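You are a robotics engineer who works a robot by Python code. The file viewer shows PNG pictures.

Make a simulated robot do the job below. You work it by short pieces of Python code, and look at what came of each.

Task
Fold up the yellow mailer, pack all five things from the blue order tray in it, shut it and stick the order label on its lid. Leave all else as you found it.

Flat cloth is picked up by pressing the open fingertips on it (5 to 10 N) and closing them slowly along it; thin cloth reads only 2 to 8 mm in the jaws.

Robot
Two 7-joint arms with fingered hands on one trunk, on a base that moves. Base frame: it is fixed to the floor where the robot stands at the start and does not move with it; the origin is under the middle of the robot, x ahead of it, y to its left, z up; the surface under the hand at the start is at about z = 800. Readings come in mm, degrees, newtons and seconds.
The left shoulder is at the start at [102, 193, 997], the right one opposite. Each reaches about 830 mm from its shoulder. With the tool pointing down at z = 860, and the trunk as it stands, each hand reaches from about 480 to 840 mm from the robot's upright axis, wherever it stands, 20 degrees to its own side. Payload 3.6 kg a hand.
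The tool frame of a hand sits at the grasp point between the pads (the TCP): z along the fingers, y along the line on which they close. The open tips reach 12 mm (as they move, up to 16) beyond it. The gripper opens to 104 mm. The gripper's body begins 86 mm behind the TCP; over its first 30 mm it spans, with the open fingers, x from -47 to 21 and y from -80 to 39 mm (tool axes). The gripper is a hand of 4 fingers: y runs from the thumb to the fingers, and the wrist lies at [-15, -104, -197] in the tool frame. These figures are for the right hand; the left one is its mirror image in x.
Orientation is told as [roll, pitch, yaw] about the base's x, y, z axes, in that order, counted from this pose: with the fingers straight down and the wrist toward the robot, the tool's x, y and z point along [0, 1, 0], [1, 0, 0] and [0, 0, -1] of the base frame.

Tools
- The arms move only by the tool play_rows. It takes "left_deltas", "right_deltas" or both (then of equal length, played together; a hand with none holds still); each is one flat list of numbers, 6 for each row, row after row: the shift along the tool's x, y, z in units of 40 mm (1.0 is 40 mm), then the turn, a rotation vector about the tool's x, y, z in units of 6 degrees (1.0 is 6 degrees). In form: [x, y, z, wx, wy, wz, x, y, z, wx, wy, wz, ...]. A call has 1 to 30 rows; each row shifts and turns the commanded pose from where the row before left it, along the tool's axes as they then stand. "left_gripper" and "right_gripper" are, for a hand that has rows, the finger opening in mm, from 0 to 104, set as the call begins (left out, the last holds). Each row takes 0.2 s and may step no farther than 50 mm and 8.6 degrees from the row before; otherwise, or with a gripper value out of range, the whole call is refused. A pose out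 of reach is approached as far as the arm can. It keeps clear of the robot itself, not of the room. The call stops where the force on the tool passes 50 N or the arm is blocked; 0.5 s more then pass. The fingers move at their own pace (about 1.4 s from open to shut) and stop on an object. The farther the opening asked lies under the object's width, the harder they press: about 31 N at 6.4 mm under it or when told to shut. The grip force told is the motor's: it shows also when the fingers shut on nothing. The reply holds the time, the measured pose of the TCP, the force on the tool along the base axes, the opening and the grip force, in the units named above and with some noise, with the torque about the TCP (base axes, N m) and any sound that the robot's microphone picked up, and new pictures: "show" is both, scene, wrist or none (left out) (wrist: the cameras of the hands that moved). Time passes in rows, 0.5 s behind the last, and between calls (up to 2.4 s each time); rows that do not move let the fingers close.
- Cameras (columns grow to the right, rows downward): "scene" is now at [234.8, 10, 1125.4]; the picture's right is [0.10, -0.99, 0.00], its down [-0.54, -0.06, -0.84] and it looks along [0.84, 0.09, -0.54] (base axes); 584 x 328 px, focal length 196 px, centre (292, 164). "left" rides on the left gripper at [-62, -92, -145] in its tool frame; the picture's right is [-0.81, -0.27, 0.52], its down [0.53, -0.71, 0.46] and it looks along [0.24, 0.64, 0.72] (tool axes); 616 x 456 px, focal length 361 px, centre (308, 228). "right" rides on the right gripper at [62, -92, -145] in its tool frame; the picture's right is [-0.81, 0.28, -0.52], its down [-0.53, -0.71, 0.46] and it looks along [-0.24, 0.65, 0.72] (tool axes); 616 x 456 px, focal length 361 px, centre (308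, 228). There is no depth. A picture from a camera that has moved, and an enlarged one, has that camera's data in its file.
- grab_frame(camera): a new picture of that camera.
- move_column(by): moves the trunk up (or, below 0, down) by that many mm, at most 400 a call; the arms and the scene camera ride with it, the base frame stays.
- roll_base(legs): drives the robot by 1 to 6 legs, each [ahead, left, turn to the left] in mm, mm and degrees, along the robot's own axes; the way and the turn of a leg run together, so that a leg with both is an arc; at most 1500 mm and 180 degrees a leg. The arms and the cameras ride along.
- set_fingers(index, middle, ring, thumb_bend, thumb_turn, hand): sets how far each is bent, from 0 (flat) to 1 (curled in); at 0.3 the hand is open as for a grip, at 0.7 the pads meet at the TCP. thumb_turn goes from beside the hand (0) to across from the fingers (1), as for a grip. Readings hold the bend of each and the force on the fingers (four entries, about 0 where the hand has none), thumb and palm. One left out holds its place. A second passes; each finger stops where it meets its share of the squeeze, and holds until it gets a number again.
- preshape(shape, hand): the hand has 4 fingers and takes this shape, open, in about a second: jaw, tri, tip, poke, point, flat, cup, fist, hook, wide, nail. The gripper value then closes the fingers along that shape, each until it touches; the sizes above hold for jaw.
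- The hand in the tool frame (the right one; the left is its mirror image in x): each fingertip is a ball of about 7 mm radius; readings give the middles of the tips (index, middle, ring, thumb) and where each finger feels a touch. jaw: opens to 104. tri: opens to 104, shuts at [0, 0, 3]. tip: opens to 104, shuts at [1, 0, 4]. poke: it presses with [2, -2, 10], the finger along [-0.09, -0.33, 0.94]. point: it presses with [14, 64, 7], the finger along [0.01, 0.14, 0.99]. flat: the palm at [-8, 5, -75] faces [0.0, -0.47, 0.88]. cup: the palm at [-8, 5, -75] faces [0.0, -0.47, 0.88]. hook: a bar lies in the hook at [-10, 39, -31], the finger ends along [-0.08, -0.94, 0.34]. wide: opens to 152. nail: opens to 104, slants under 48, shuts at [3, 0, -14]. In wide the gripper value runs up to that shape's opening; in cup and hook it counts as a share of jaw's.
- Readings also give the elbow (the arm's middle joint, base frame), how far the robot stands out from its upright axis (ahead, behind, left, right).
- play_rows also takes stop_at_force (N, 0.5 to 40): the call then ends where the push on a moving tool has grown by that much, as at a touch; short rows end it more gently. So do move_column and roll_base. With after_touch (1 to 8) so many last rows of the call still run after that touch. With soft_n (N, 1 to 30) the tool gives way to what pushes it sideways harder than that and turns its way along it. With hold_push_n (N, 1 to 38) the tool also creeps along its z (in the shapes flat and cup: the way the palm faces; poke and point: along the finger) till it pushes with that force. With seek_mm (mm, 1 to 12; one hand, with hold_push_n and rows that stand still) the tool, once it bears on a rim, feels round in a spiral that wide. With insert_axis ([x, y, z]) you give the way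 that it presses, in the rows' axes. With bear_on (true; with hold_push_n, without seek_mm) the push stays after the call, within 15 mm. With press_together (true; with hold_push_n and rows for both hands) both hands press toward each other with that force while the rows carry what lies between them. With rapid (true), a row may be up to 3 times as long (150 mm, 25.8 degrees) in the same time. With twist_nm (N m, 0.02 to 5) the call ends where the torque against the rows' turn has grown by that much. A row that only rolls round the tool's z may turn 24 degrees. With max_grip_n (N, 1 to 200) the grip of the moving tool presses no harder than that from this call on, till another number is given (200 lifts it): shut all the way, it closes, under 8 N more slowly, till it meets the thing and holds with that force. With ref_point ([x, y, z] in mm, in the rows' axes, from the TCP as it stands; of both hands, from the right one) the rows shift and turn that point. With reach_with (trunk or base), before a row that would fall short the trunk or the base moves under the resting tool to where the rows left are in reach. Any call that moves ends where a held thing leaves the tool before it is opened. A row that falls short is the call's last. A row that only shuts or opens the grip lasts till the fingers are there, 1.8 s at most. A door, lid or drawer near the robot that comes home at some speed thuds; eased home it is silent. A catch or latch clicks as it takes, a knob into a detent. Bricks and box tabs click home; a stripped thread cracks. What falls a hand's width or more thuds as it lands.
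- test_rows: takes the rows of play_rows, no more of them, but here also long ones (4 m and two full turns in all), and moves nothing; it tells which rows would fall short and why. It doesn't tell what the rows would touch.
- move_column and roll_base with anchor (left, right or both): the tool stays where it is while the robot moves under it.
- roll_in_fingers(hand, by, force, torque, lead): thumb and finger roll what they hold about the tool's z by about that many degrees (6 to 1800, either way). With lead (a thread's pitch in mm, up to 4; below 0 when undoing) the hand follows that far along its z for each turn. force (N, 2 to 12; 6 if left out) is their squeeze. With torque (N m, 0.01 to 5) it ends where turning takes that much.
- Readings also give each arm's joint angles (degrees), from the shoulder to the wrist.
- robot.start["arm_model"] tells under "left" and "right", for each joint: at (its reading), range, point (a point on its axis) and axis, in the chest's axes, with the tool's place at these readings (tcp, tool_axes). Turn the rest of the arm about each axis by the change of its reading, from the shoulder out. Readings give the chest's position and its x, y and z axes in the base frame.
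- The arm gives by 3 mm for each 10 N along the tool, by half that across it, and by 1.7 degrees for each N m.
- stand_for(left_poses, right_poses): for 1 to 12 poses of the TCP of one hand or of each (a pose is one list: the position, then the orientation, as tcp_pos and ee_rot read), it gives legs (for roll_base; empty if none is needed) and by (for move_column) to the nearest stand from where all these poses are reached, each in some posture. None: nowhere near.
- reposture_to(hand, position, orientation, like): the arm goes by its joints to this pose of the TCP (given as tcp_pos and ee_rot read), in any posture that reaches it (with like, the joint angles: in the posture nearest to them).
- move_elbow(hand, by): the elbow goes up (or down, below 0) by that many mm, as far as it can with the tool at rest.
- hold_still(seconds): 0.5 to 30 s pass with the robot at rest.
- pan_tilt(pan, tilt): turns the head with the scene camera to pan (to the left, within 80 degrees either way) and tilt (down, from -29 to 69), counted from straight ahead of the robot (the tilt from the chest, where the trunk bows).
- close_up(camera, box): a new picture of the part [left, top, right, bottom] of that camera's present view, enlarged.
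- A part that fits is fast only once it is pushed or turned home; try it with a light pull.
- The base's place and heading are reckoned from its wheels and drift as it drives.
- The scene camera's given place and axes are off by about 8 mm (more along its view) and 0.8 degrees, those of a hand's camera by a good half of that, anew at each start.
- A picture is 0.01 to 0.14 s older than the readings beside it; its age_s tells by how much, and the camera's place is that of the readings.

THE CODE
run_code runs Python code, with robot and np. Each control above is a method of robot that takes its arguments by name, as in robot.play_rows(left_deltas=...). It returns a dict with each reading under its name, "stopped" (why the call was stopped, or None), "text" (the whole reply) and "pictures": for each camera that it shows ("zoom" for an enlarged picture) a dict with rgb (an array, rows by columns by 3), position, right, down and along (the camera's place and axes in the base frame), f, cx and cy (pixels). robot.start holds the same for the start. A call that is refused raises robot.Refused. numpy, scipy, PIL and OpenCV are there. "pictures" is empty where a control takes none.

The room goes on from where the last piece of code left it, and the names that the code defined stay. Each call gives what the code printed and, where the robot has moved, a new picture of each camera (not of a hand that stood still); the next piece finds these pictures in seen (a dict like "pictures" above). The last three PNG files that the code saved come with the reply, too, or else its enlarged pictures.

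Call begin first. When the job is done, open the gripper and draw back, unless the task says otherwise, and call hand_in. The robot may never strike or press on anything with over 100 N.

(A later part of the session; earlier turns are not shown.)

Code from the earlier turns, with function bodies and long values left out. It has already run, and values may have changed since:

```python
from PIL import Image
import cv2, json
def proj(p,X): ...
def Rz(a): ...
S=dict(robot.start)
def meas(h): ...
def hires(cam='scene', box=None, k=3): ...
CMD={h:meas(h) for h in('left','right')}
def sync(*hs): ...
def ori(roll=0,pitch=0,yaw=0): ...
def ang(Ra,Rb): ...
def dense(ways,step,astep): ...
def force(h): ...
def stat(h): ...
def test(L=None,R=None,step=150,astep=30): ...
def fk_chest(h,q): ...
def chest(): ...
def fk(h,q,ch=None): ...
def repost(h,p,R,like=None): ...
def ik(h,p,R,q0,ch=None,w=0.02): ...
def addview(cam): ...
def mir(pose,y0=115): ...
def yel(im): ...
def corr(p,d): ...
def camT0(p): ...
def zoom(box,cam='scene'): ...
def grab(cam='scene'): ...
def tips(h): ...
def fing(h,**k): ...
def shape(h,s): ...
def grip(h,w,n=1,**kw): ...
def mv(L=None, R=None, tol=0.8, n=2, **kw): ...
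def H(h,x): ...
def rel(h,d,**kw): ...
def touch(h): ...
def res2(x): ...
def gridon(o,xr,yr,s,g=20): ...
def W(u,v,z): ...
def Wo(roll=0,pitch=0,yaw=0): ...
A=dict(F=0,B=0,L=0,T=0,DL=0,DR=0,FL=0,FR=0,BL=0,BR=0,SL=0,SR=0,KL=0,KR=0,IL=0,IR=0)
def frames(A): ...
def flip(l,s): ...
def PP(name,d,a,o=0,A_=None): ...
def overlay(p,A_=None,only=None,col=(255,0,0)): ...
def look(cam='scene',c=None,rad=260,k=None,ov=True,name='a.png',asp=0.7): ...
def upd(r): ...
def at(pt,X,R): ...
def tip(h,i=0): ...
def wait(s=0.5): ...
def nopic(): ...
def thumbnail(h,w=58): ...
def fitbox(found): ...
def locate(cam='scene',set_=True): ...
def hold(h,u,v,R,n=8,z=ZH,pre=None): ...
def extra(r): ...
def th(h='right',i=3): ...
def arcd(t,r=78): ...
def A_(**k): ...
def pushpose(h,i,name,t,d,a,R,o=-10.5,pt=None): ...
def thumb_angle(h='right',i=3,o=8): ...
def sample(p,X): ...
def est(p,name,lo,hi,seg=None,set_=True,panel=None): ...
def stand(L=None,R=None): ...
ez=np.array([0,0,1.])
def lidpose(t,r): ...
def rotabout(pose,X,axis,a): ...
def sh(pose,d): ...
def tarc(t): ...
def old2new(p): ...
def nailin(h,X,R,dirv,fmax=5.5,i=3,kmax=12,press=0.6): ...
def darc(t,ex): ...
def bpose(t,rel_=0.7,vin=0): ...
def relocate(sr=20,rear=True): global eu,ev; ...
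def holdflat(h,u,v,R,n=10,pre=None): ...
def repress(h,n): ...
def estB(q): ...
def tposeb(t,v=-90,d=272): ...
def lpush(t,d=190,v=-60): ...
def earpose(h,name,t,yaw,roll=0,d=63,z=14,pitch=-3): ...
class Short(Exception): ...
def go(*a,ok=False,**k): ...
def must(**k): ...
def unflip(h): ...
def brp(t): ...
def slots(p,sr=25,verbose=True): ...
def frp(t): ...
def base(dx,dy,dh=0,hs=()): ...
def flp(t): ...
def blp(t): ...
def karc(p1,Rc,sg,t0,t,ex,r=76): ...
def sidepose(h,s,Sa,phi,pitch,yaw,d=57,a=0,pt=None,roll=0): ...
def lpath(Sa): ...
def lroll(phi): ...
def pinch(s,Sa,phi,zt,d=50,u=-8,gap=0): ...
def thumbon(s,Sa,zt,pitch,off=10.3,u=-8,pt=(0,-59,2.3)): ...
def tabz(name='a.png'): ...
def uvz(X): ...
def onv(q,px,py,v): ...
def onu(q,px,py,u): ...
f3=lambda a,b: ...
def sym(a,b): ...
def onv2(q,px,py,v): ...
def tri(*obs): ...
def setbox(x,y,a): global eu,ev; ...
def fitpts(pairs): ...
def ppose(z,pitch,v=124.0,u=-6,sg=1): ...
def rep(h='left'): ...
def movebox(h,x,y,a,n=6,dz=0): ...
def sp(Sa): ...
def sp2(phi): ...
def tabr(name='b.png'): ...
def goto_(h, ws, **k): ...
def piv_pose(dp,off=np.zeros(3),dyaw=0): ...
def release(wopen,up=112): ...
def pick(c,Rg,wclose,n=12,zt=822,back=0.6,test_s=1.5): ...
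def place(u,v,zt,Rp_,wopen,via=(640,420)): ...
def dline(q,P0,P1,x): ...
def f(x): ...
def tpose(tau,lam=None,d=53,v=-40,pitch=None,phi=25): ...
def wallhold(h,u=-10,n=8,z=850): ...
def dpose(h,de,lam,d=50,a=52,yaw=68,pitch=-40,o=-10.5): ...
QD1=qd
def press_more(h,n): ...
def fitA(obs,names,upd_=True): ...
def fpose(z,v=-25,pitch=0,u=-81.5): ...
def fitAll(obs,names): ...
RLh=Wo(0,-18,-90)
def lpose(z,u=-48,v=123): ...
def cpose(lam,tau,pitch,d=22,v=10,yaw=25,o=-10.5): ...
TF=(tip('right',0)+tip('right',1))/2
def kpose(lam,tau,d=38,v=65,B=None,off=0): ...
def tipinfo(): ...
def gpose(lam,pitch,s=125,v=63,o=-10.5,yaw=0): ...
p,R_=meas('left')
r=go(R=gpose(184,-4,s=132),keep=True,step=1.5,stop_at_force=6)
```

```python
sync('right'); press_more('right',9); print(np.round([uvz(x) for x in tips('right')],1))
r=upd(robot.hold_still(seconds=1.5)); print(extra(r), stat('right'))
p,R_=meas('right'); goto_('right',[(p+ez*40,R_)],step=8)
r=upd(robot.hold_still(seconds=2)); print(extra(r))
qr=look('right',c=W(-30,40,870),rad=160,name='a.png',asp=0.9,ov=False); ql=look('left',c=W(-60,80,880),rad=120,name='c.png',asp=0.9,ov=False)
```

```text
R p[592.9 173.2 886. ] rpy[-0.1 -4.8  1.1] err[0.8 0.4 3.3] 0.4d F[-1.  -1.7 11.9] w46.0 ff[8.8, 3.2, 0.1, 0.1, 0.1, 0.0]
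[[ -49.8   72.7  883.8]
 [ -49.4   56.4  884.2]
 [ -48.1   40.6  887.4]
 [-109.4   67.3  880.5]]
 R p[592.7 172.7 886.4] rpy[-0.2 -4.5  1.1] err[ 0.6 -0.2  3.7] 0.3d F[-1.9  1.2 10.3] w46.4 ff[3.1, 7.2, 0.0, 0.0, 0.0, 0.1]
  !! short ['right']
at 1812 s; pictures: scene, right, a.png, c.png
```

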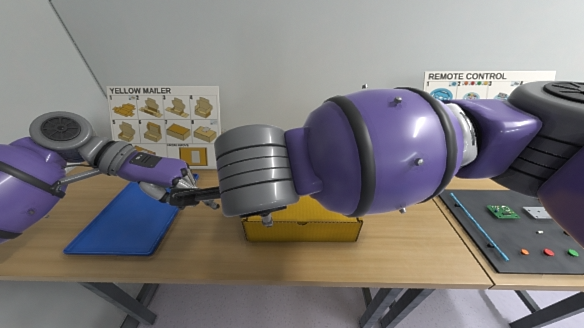

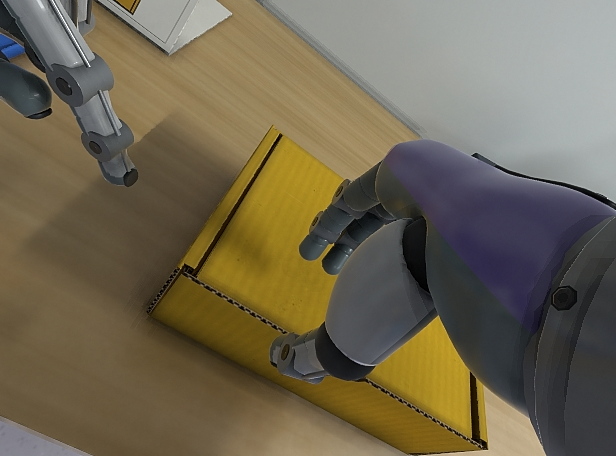

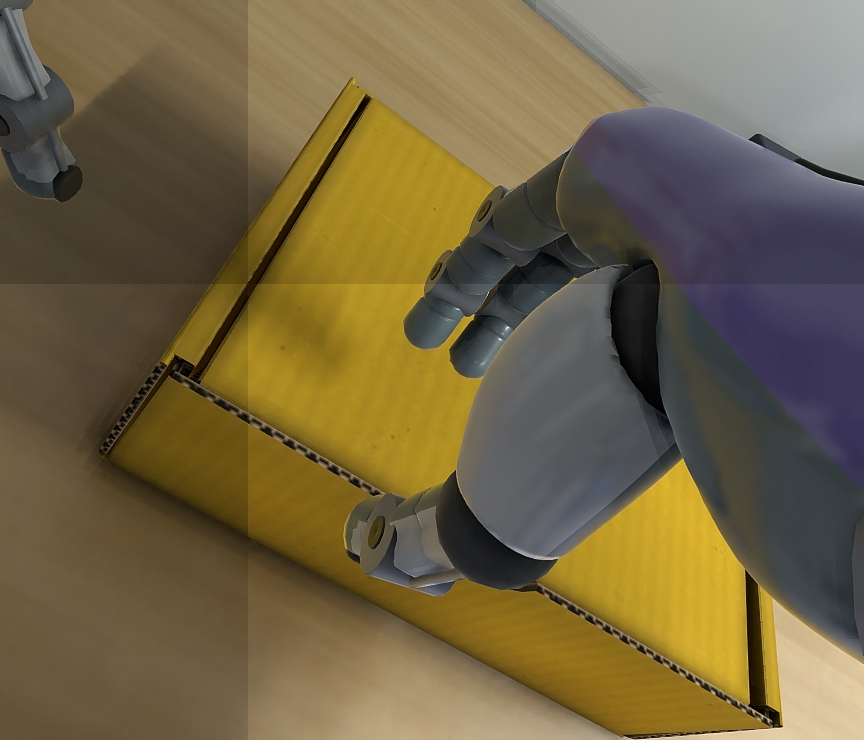

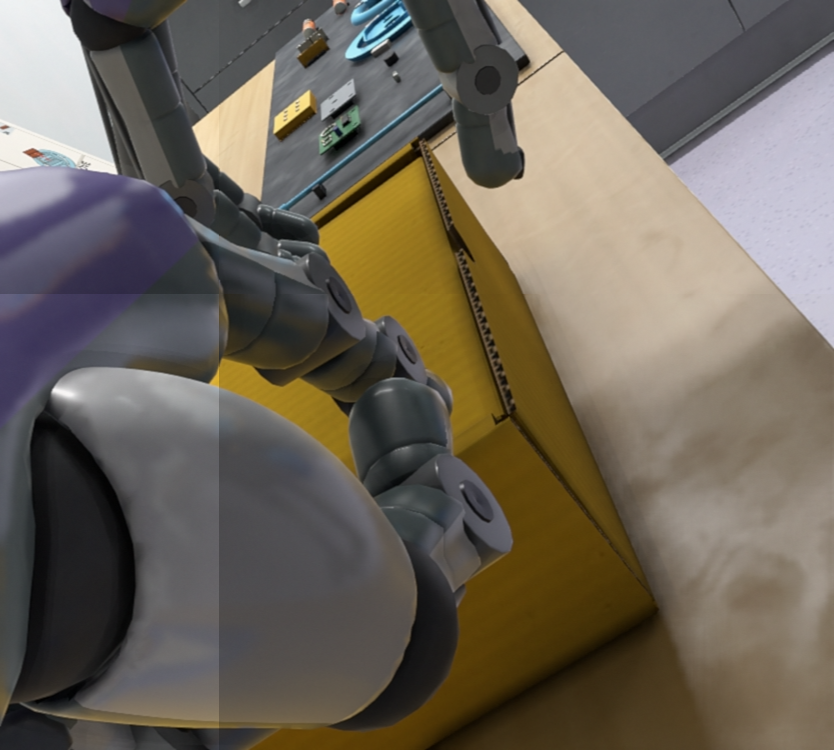

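```python
sync('right'); ws=[(np.array([620,60,990.]),Wo(0,-10,20)),(np.array([700,-150,1000.]),ori(0,-25,35))]
print(test(R=ws)); mv(R=ws,n=0)
p,R_=meas('left'); mv(L=(p+np.array([-20,60,-20.]),R_),n=0)
A['L']=91; A['B']=90; A['T']=90; A['DL']=90; A['DR']=90
q=hires('scene',[100,78,228,175],6); Image.fromarray(q['rgb']).save('a.png'); QS=q
q2=hires('scene',[325,105,405,165],6); Image.fromarray(q2['rgb']).resize((960,720),Image.LANCZOS).save('b.png'); QD2=q2
q3=look('scene',c=W(0,0,860),rad=200,name='c.png',asp=0.7)
```

```text
every row is in reach
right fingertips at the last pose, as now bent (base frame): [[676.0, -278.0, 1011.0], [683.0, -294.0, 1011.0], [688.0, -309.0, 1015.0], [627.0, -306.0, 986.0]]
R p[ 700.5 -148.   999.5] rpy[ -0.1 -25.5  35. ] err[ 0.5  2.  -0.5] 0.5d F[-0.6  0.7 -1.1] w46.5 ff[0.1, 0.1, 0.0, 0.0, 0.1, 0.0]
L p[586.8 401.5 884.9] rpy[  0.2 -16.9 -88.6] err[ 0.9 -1.   1.5] 0.1d F[ 0.1 -0.2 -0.4] w0.1 ff[0.1, 0.0, 0.0, 0.0, 0.1, 0.0]
at 1815 s; pictures: scene, right, left, a.png, b.png, c.png
```

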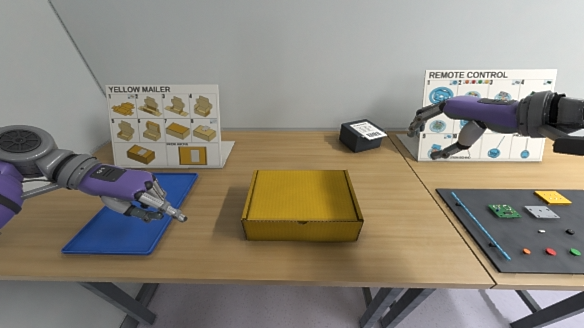

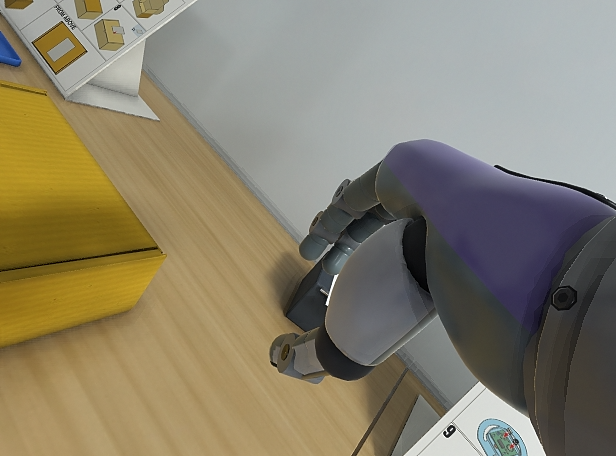

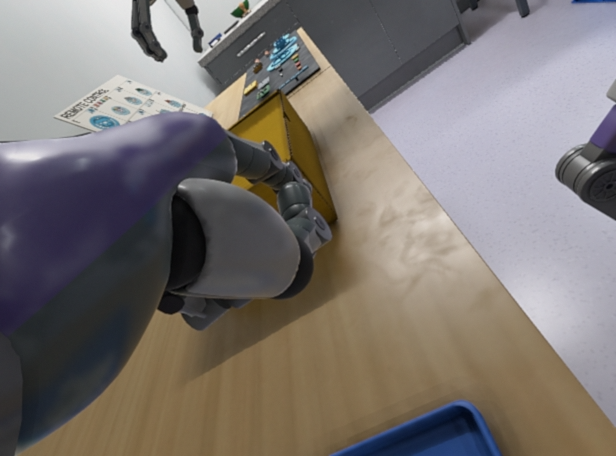

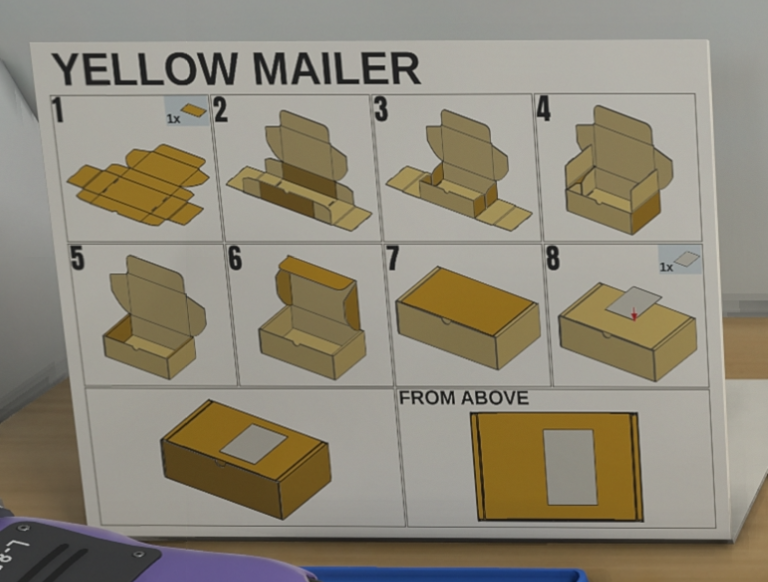

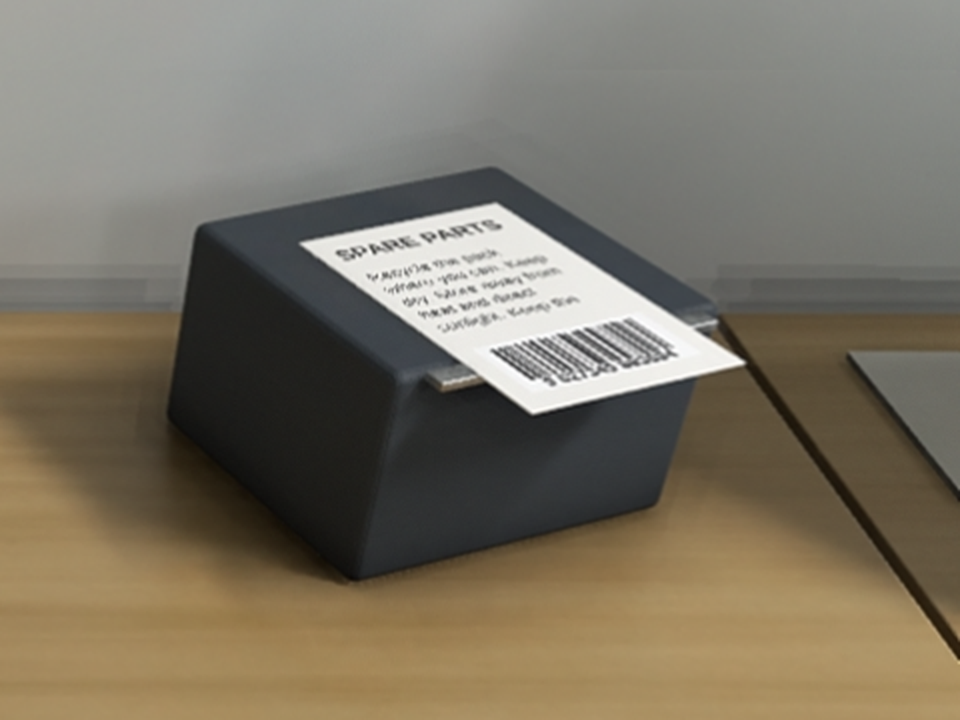

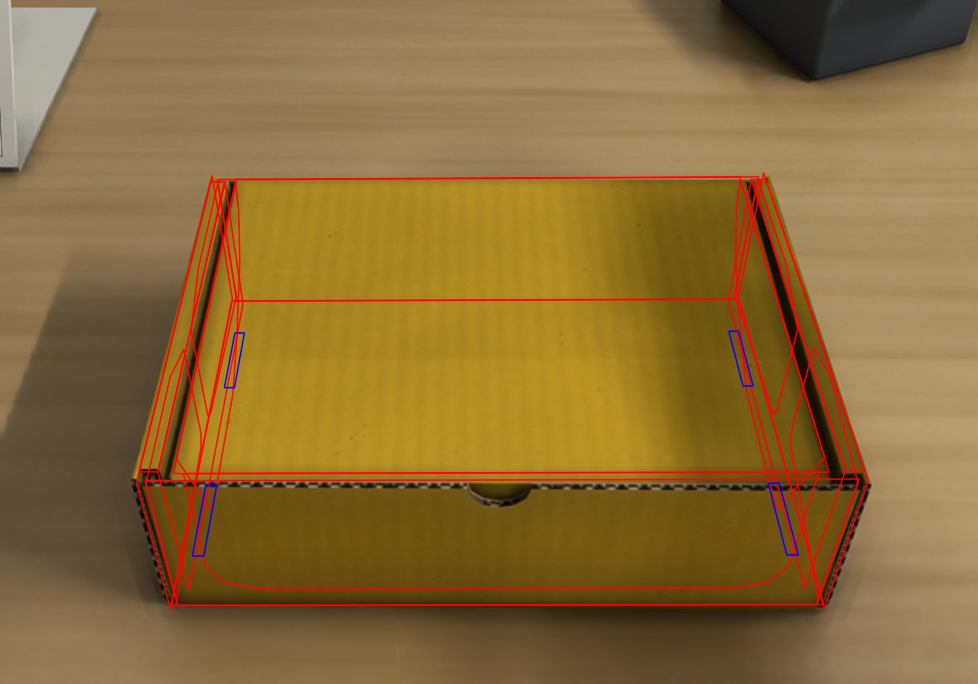

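```python
LC=[]
for a,b in [((401,158),(299,242)),((579,342),(498,202)),((463,452),(746,363)),((258,224),(531,415))]:
    X,res=tri((QD1,*a),(QD2,b[0]/2,b[1]/2)); LC.append(X); print(np.round(X,1),np.round(res,1))
LC=np.array(LC); print([round(np.linalg.norm(LC[i]-LC[(i+1)%4]),1) for i in range(4)], np.degrees(np.arctan2(*(LC[0]+LC[1]-LC[2]-LC[3])[[1,0]])))
for nm,a,b in [('bar L',(260,186),(441,385)),('bar R',(521,467),(718,325)),('top FL',(248,158),(399,378)),('top BL',(381,107),(200,227)),('top BR',(646,378),(497,167)),('bot FL',(117,331),(356,580))]:
    X,res=tri((QD1,*a),(QD2,b[0]/2,b[1]/2)); print(nm,np.round(X,1),np.round(res,1))
Hm=cv2.getPerspectiveTransform(np.float32([(470,412),(638,412),(643,521),(478,521)]),np.float32([(83.5,128.5),(83.5,-128.5),(-83.5,-128.5),(-83.5,128.5)]))
print(cv2.perspectiveTransform(np.float32([[(542,429),(594,429),(598,505),(547,505)]]),Hm))
```

```text
[1033.5  -85.2  874.7] [0.4 0.4]
[1061.2 -155.8  875.2] [0.7 0.7]
[ 955.1 -198.6  875.3] [0.3 0.3]
[ 926.6 -128.2  874.9] [0.1 0.1]
[np.float64(75.9), np.float64(114.4), np.float64(75.9), np.float64(115.2)] 21.925484893849756
bar L [ 946.1 -108.3  872.3] [0.8 0.8]
bar R [ 982.1 -200.4  873.2] [0.3 0.3]
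top FL [949.4 -96.9 872.4] [1.1 1.1]
top BL [1049.7  -56.9  872.4] [0.1 0.1]
top BR [1093.1 -164.8  872.8] [0.7 0.7]
bot FL [949.8 -97.6 801.5] [0.2 0.2]
[[[ 57.8  20. ]
  [ 57.8 -59.8]
  [-58.6 -59.7]
  [-58.6  19.5]]]
at 1815 s; pictures: none, as the robot has not moved
```

```python
LH=21.9; le=Rz(LH)[:,0]; lv=Rz(LH)[:,1]; LN=(LC[2]+LC[3])/2; LN[2]=875.0
def labpose(s,pitch=-57,dz=0,lat=0): return at([0,0,3.5],LN+le*s+lv*lat+ez*dz,ori(0,pitch,LH))
g=labpose(15); print(np.round(g[0]),'wrist',np.round(g[0]+g[1]@np.array([-15,-104,-197.])),'cam',np.round(g[0]+g[1]@np.array([62,-92,-145.])))
sync('right'); print(test(R=[labpose(-60,dz=30),labpose(-30),g]))
print(stand(R=[labpose(-60,dz=30),g,labpose(15,dz=60)]))
print(chest())
```

```text
[ 952. -159.  877.] wrist [ 752. -256.  897.] cam [ 770. -165.  879.]
right hand would fall short: row 4 (row 4: the arm is stretched; short by 8.0 mm and 0.0 degrees; the last pose is in reach with the trunk moved by -150.0 mm; with reach_with the robot looks for a place from which the rows are in reach)
right fingertips at the last pose, as now bent (base frame): [[913.0, -349.0, 900.0], [916.0, -366.0, 900.0], [916.0, -382.0, 903.0], [880.0, -360.0, 850.0]]
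legs: [[150.0, 0.0, 0.0]]
by: 0.0
{'stopped': None, 'text': 'legs: [[150.0, 0.0, 0.0]]\nby: 0.0', 'legs': [[150.0, 0.0, 0.0]], 'by': 0.0, 'pictures': {}}
(array([ 191.2,  116. , 1118.5]), array([[ 0.8,  0. ,  0.5],
       [-0. ,  1. , -0. ],
       [-0.5,  0. ,  0.8]]))
at 1815 s; pictures: scene
```

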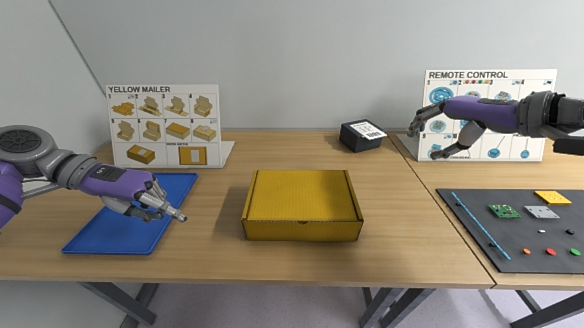

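```python
p,R_=meas('left'); mv(L=(p+np.array([-20,0,70.]),R_),n=0)
r=upd(robot.roll_base(legs=[[70,0,0]])); print(extra(r),chest()[0],S['robot x, y, heading']); sync()
shape('right','tri'); grip('right',34,5,max_grip_n=12)
print([np.round(tip('right',i),1) for i in range(4)])
sync('right'); ws=[labpose(-80,dz=50),labpose(-30,dz=5),g]
q0=S['right_joint angles']
for w in ws:
    q0,e=ik('right',w[0],w[1],q0); J=fk('right',q0,chest())[2]; print(np.round(q0),round(e,1),np.round(J[3]),np.round(J[5]))
print(test(R=ws))
```

```text
L p[565.3 404.5 953.4] rpy[  0.2 -16.7 -88.4] err[-1.5  3.  -1.5] 0.3d F[0.6 1.5 0.3] w0.1 ff[0.0, 0.0, 0.1, 0.1, 0.0, 0.1]
 [ 260.8  115.5 1119.2] [219.4, 71.6, -12.8]
[array([ 9.4, 23.7,  3.6]), array([-8.7, 24.5,  3.6]), array([-25.1,  -6.7, -55.2]), array([  0.5, -25. ,   3.5])]
[100.  69. -90.  88.  79.  25.   3.] 0.0 [ 403. -359. 1053.] [ 663. -291.  947.]
[ 99.  56. -93.  73.  75.  29.   8.] 0.0 [ 453. -323. 1027.] [ 710. -273.  902.]
[101.  47. -96.  60.  71.  30.  15.] 0.0 [ 492. -287. 1020.] [ 751. -256.  897.]
every row is in reach
right fingertips at the last pose, as now bent (base frame): [[911.0, -347.0, 893.0], [914.0, -364.0, 893.0], [851.0, -391.0, 900.0], [885.0, -360.0, 853.0]]
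at 1822 s; pictures: scene, right, left
```

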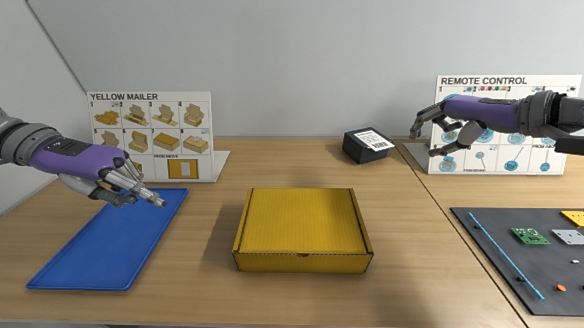

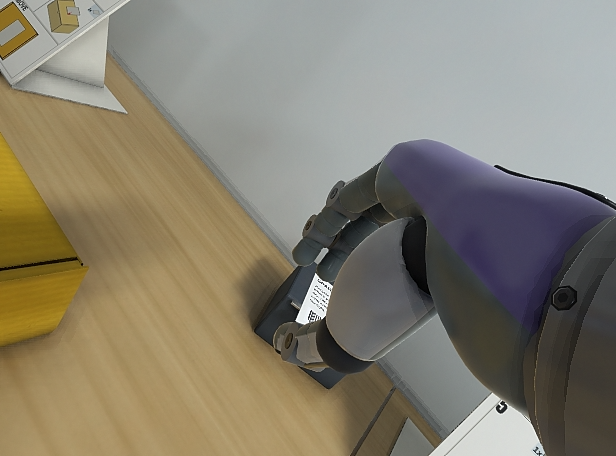

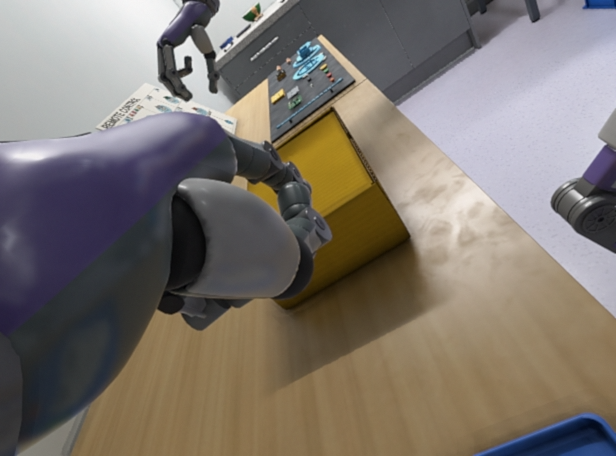

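```python
mv(R=ws[:2],n=1,step=25)
def lab_ov(q,C=None):
    im=q['rgb'].copy(); P=np.array([proj(q,X) for X in (LC if C is None else C)])
    cv2.polylines(im,[np.int32(np.round(P*4))],True,(255,0,0),1,cv2.LINE_AA,2); return im
qa=look('right',c=LN+le*20,rad=110,ov=False,asp=0.9); Image.fromarray(lab_ov(qa)).save('a.png')
qb=look('scene',c=LN+le*20,rad=150,ov=False,name='b.png'); Image.fromarray(lab_ov(qb)).resize((qb['rgb'].shape[1]*2,qb['rgb'].shape[0]*2),Image.LANCZOS).save('b.png')
print(np.round(tips('right')))
```

```text
R p[ 908.9 -175.1  881.2] rpy[ -0.2 -57.1  22.4] err[-1.3  0.6 -0.7] 0.4d F[-0.5 -0.  -0.8] w35.2 ff[0.0, 0.0, 0.0, 0.0, 0.1, 0.0]
[[ 920. -160.  899.]
 [ 927. -177.  900.]
 [ 872. -217.  906.]
 [ 899. -179.  858.]]
at 1825 s; pictures: scene, right, a.png, b.png
```

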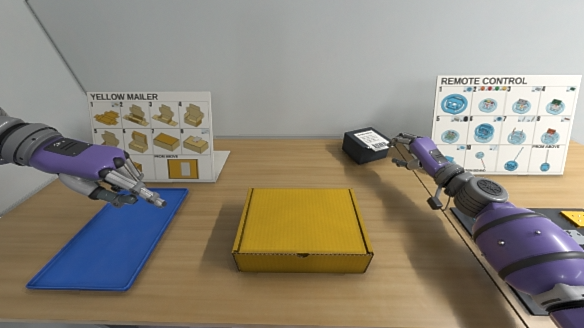

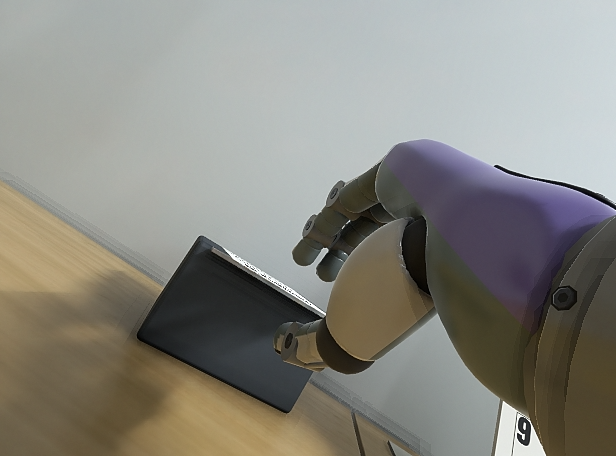

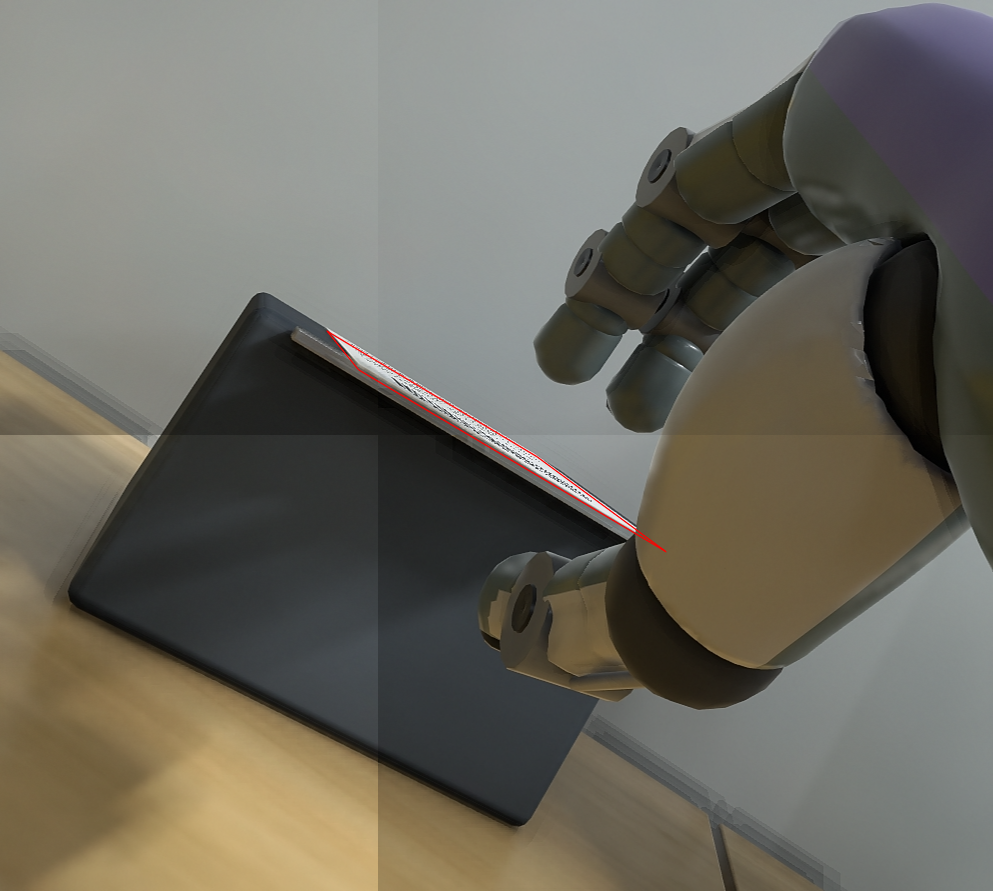

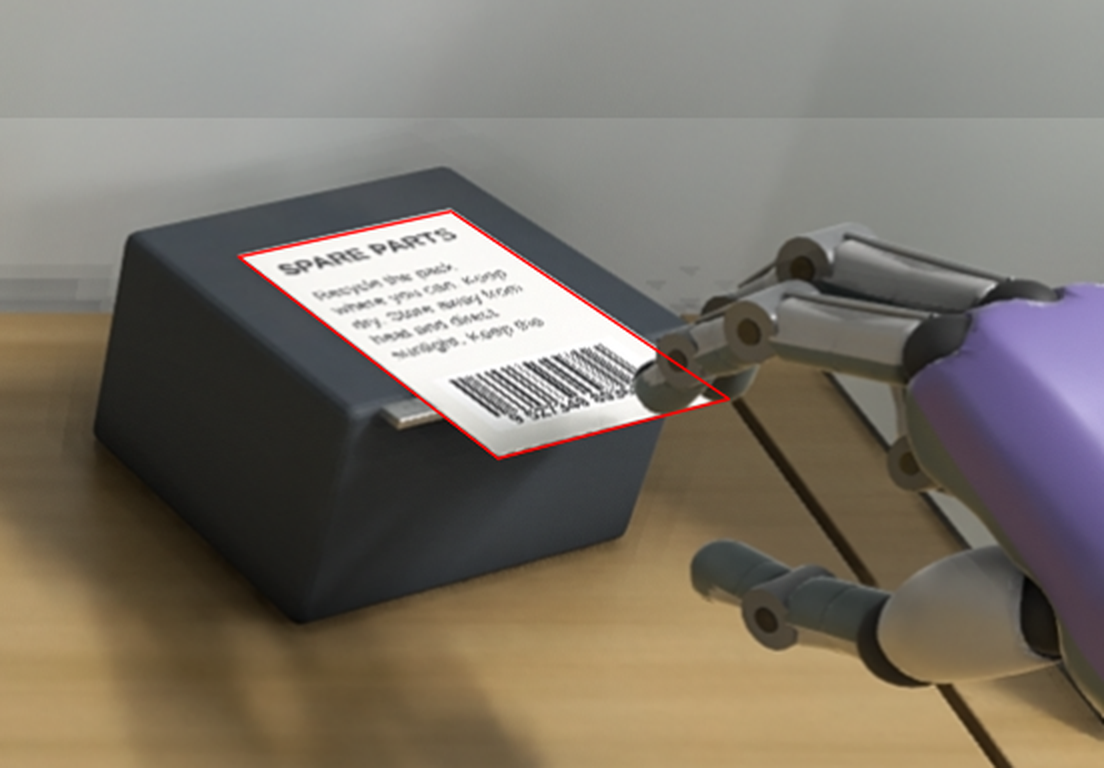

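```python
g=labpose(17.5,pitch=-60)
grip('right',22,4)
mv(R=[labpose(-5,pitch=-60),g],n=2,step=10)
print([(round((x-LN)@le,1),round((x-LN)@lv,1),round(x[2],1)) for x in tips('right')])
qa=look('right',c=LN+le*20,rad=80,ov=False,asp=0.9); Image.fromarray(lab_ov(qa)).save('a.png')
qb=look('scene',c=LN+le*0,rad=150,ov=False,name='b.png'); Image.fromarray(lab_ov(qb)).resize((qb['rgb'].shape[1]*2,qb['rgb'].shape[0]*2),Image.LANCZOS).save('b.png')
```

```text
R p[ 954.7 -158.7  876. ] rpy[  0.1 -60.   22. ] err[ 0.4 -0.7 -0.8] 0.2d F[-0.8 -0.6  0.3] w20.7 ff[0.0, 0.0, 0.0, 0.0, 0.0, 0.0]
[(np.float64(27.4), np.float64(6.8), np.float64(889.6)), (np.float64(27.3), np.float64(-10.2), np.float64(890.1)), (np.float64(-36.5), np.float64(-26.1), np.float64(897.8)), (np.float64(8.2), np.float64(-1.1), np.float64(858.6))]
at 1829 s; pictures: scene, right, a.png, b.png
```

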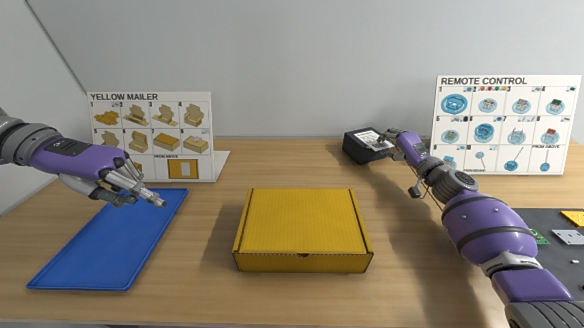

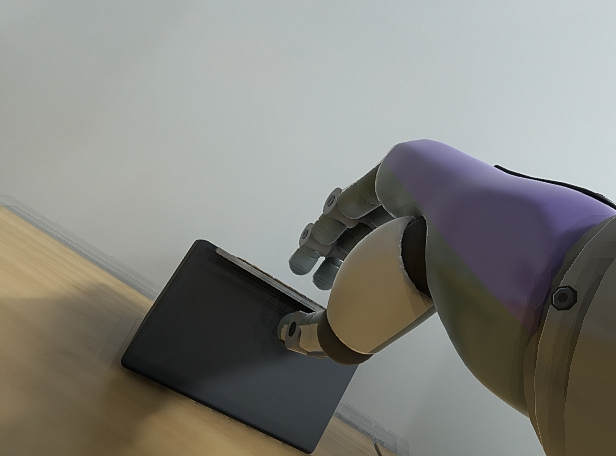

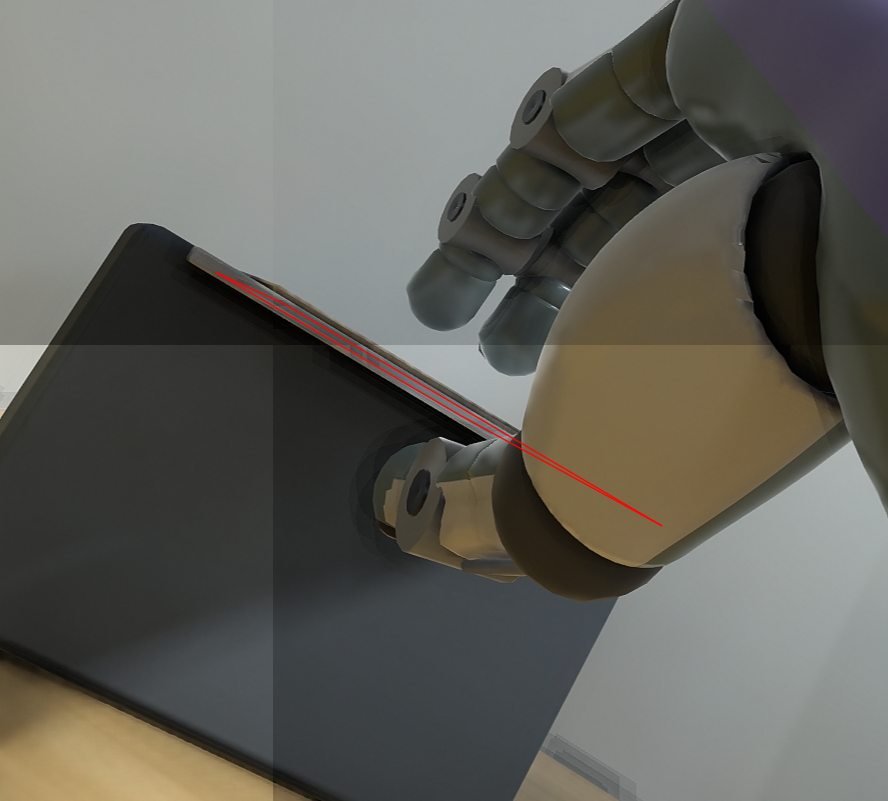

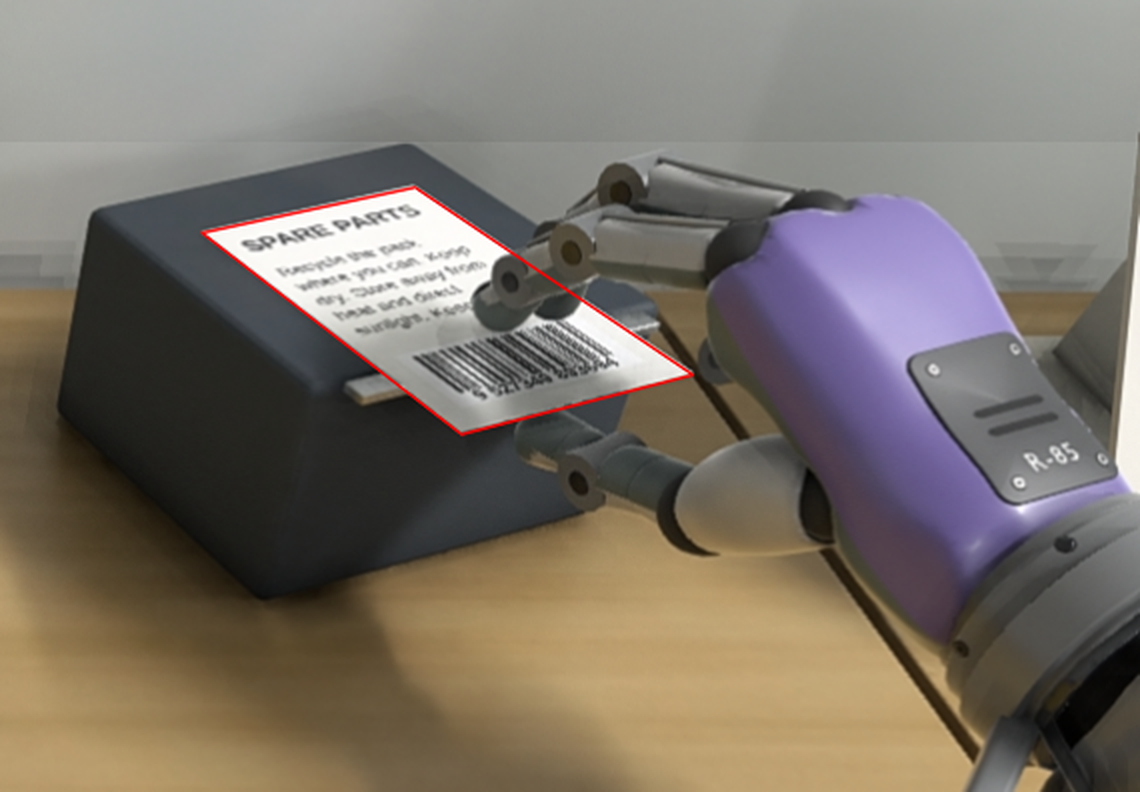

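```python
go(R=labpose(17.5,pitch=-60,dz=1.0),keep=True,quiet=True)
grip('right',0,8,max_grip_n=12); rep('right'); print(stat('right'))
print([(round((x-LN)@le,1),round((x-LN)@lv,1),round(x[2],1)) for x in tips('right')])
qa=look('right',c=LN+le*20,rad=80,ov=False,asp=0.9,name='a.png')
qb=look('scene',c=LN+le*0,rad=150,ov=False,name='b.png'); Image.fromarray(lab_ov(qb)).resize((qb['rgb'].shape[1]*2,qb['rgb'].shape[0]*2),Image.LANCZOS).save('b.png')
```

```text
[0.7, 0.7, 1.0, 0.69, 1.0] [0.9, -6.6, 2.2] [[279.3, -260.4, 884.9], [285.3, -277.1, 886.0], [231.0, -315.1, 910.1], [274.9, -270.2, 874.6]] [6.3, 9.8, 0.1, 0.0, 13.0, 0.0] [-0.3  0.4  3.1]
R p[ 954.6 -158.3  881.4] rpy[  0.1 -60.6  22.1] err[ 0.4 -0.4  3.6] 0.7d F[-0.3  0.4  3.1] w1.3 ff[6.3, 9.8, 0.1, 0.0, 13.0, 0.0]
[(np.float64(21.0), np.float64(8.1), np.float64(884.9)), (np.float64(20.6), np.float64(-9.6), np.float64(886.0)), (np.float64(-43.6), np.float64(-25.8), np.float64(910.1)), (np.float64(13.3), np.float64(0.4), np.float64(874.6))]
at 1832 s; pictures: scene, right, a.png, b.png
```

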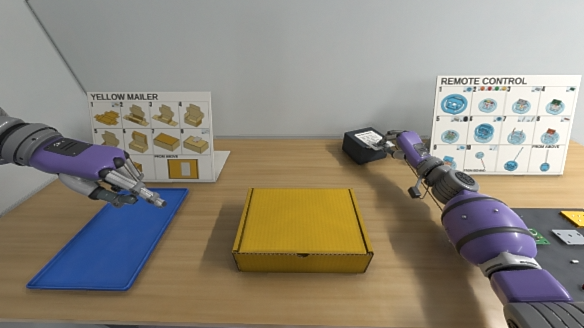

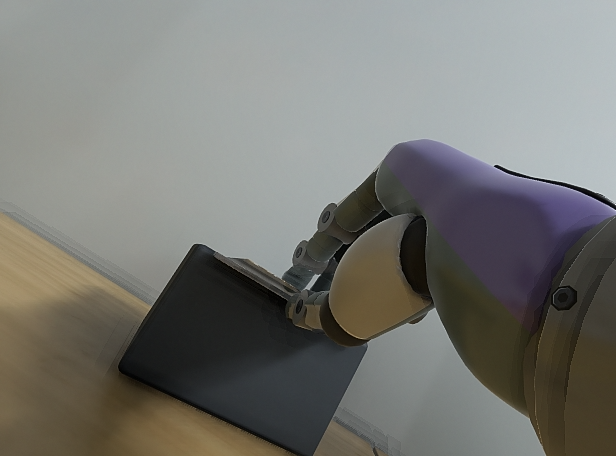

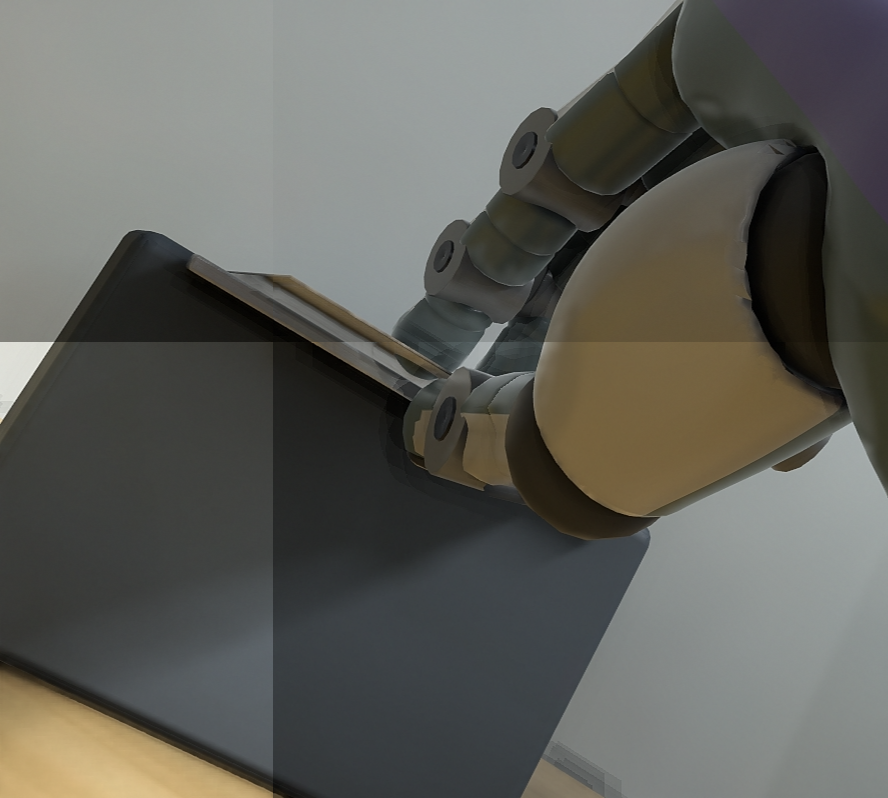

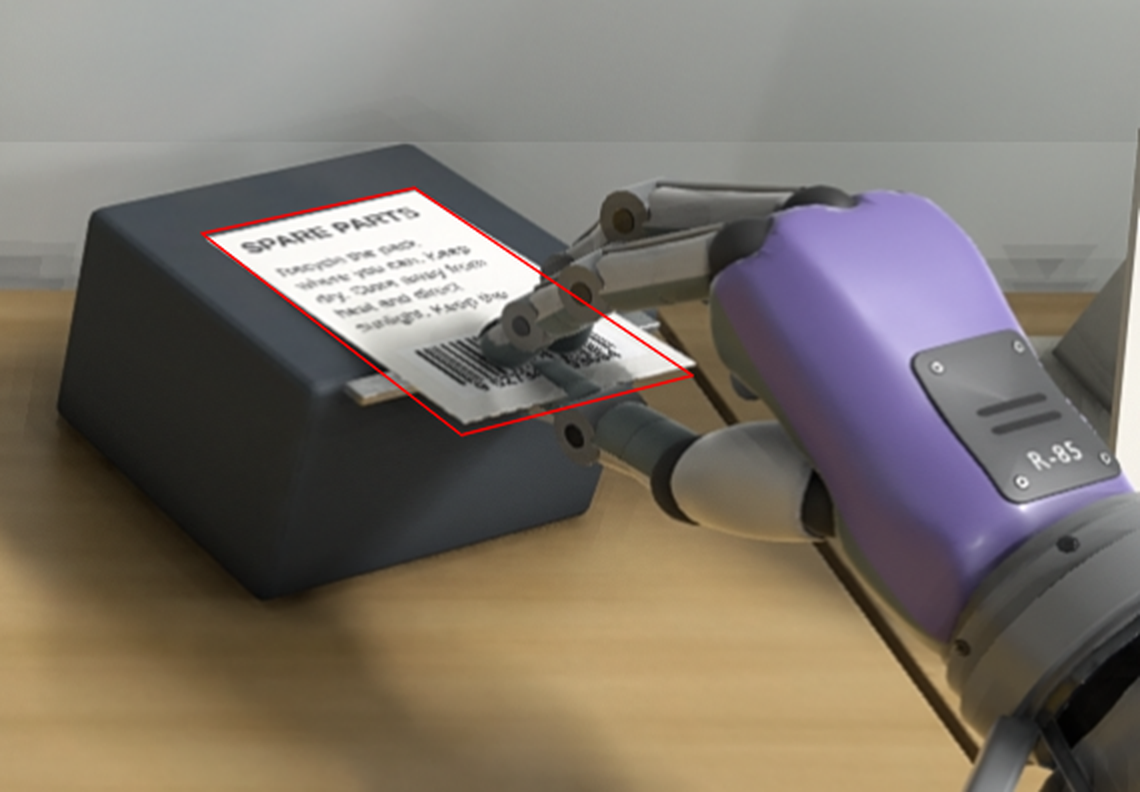

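```python
sync('right'); p,R_=CMD['right']; P0=p.copy(); RG=R_
for dz in (4,9,15):
    r=go(R=(P0+ez*dz+le*dz*0.15,RG),keep=True,ok=True,step=3)
    if r['stopped'] or np.linalg.norm(force('right'))>6: break
qa=look('right',c=LN+le*30,rad=90,ov=False,asp=0.9,name='a.png')
qb=look('scene',c=LN+le*0,rad=150,ov=False,name='b.png'); Image.fromarray(lab_ov(qb)).resize((qb['rgb'].shape[1]*2,qb['rgb'].shape[0]*2),Image.LANCZOS).save('b.png')
```

```text
R p[ 955.2 -157.   881.9] rpy[  0.2 -60.5  21.8] err[ 0.1  1.1 -3.5] 0.2d F[0.2 0.6 2.8] w1.4 ff[6.4, 8.0, 0.0, 0.1, 11.9, 0.1]
R p[ 956.5 -158.4  887.3] rpy[  0.1 -60.3  21.9] err[ 0.6 -0.6 -3.1] 0.4d F[-1.8  0.7  1.8] w0.0 ff[6.6, 5.3, 0.0, 0.0, 10.1, 0.0]
R p[ 957.7 -157.4  892.1] rpy[  0.1 -60.1  22. ] err[ 1.   0.1 -4.3] 0.5d F[-0.8  0.1  0.5] w0.0 ff[5.7, 4.4, 0.1, 0.0, 9.2, 0.1]
  !! short ['right']
at 1835 s; pictures: scene, right, a.png, b.png
```

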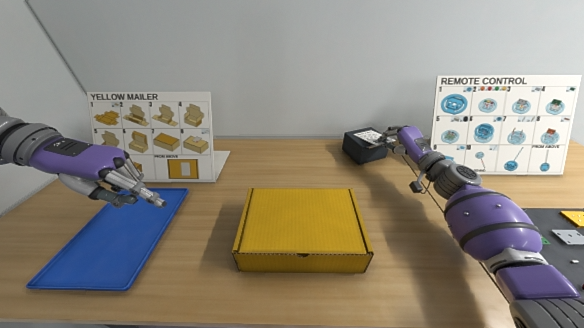

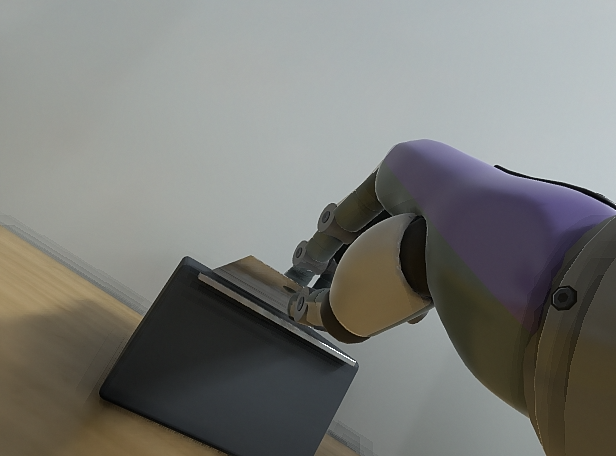

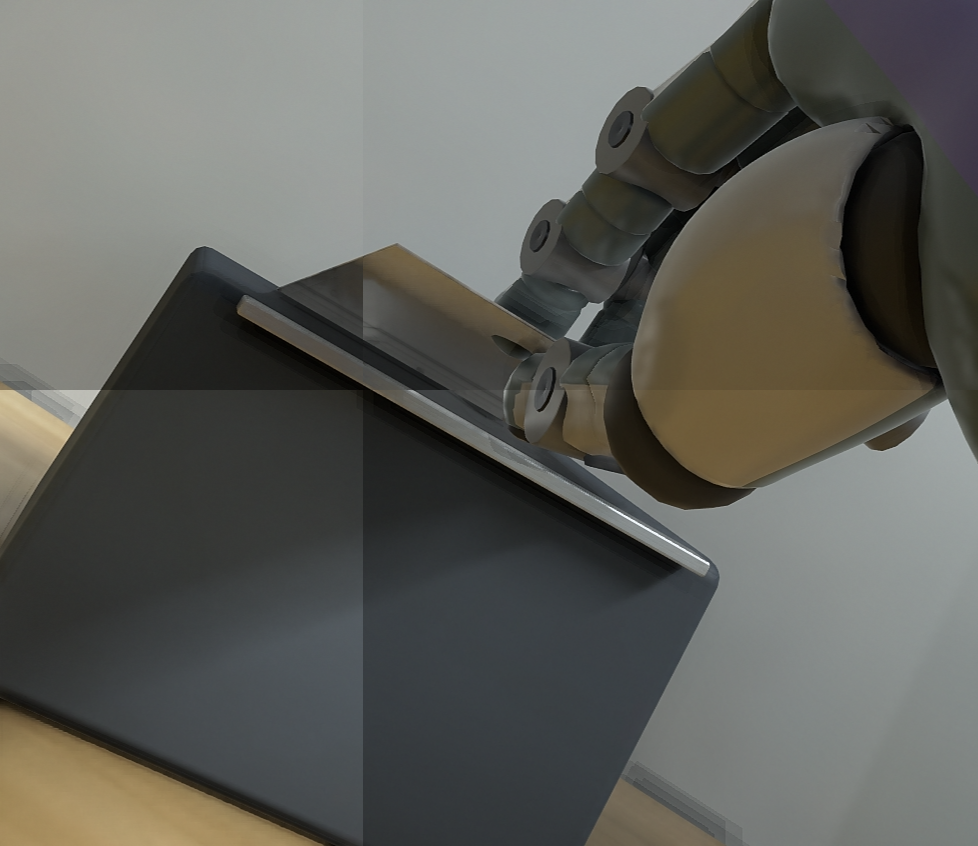

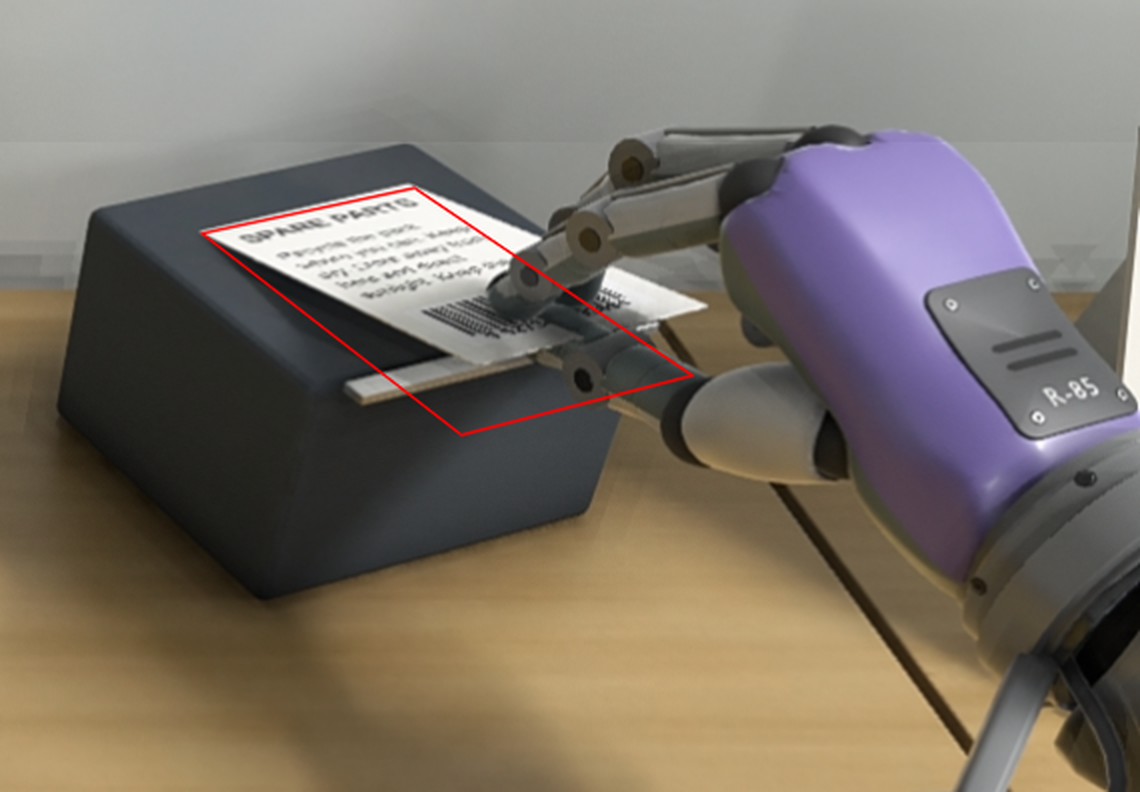

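```python
for dz in (30,50,75):
    r=go(R=(P0+ez*dz+le*2,RG),keep=True,ok=True,step=6)
    if r['stopped'] or np.linalg.norm(force('right'))>6: break
qa=look('right',c=LN+le*45+ez*55,rad=110,ov=False,asp=0.9,name='a.png')
qb=look('scene',c=LN+le*20+ez*40,rad=150,ov=False,name='b.png',asp=0.9); Image.fromarray(qb['rgb']).resize((qb['rgb'].shape[1]*2,qb['rgb'].shape[0]*2),Image.LANCZOS).save('b.png')
```

```text
R p[ 957.1 -156.9  912.3] rpy[ -0.3 -60.5  22.4] err[0.6 0.7 0.9] 0.2d F[-0.6  0.8  0.4] w0.0 ff[4.7, 4.0, 0.0, 0.1, 8.5, 0.1]
R p[ 958.3 -157.3  931.9] rpy[ -0.5 -60.4  22.4] err[1.8 0.3 0.5] 0.4d F[-0.1 -0.3  0.2] w0.0 ff[5.1, 4.9, 0.1, 0.1, 9.9, 0.0]
R p[ 956.  -157.4  958. ] rpy[ -0.3 -60.5  22.4] err[-0.5  0.2  1.6] 0.2d F[-0.8  0.4  0.4] w0.0 ff[5.1, 4.8, 0.1, 0.1, 9.9, 0.0]
at 1838 s; pictures: scene, right, a.png, b.png
```

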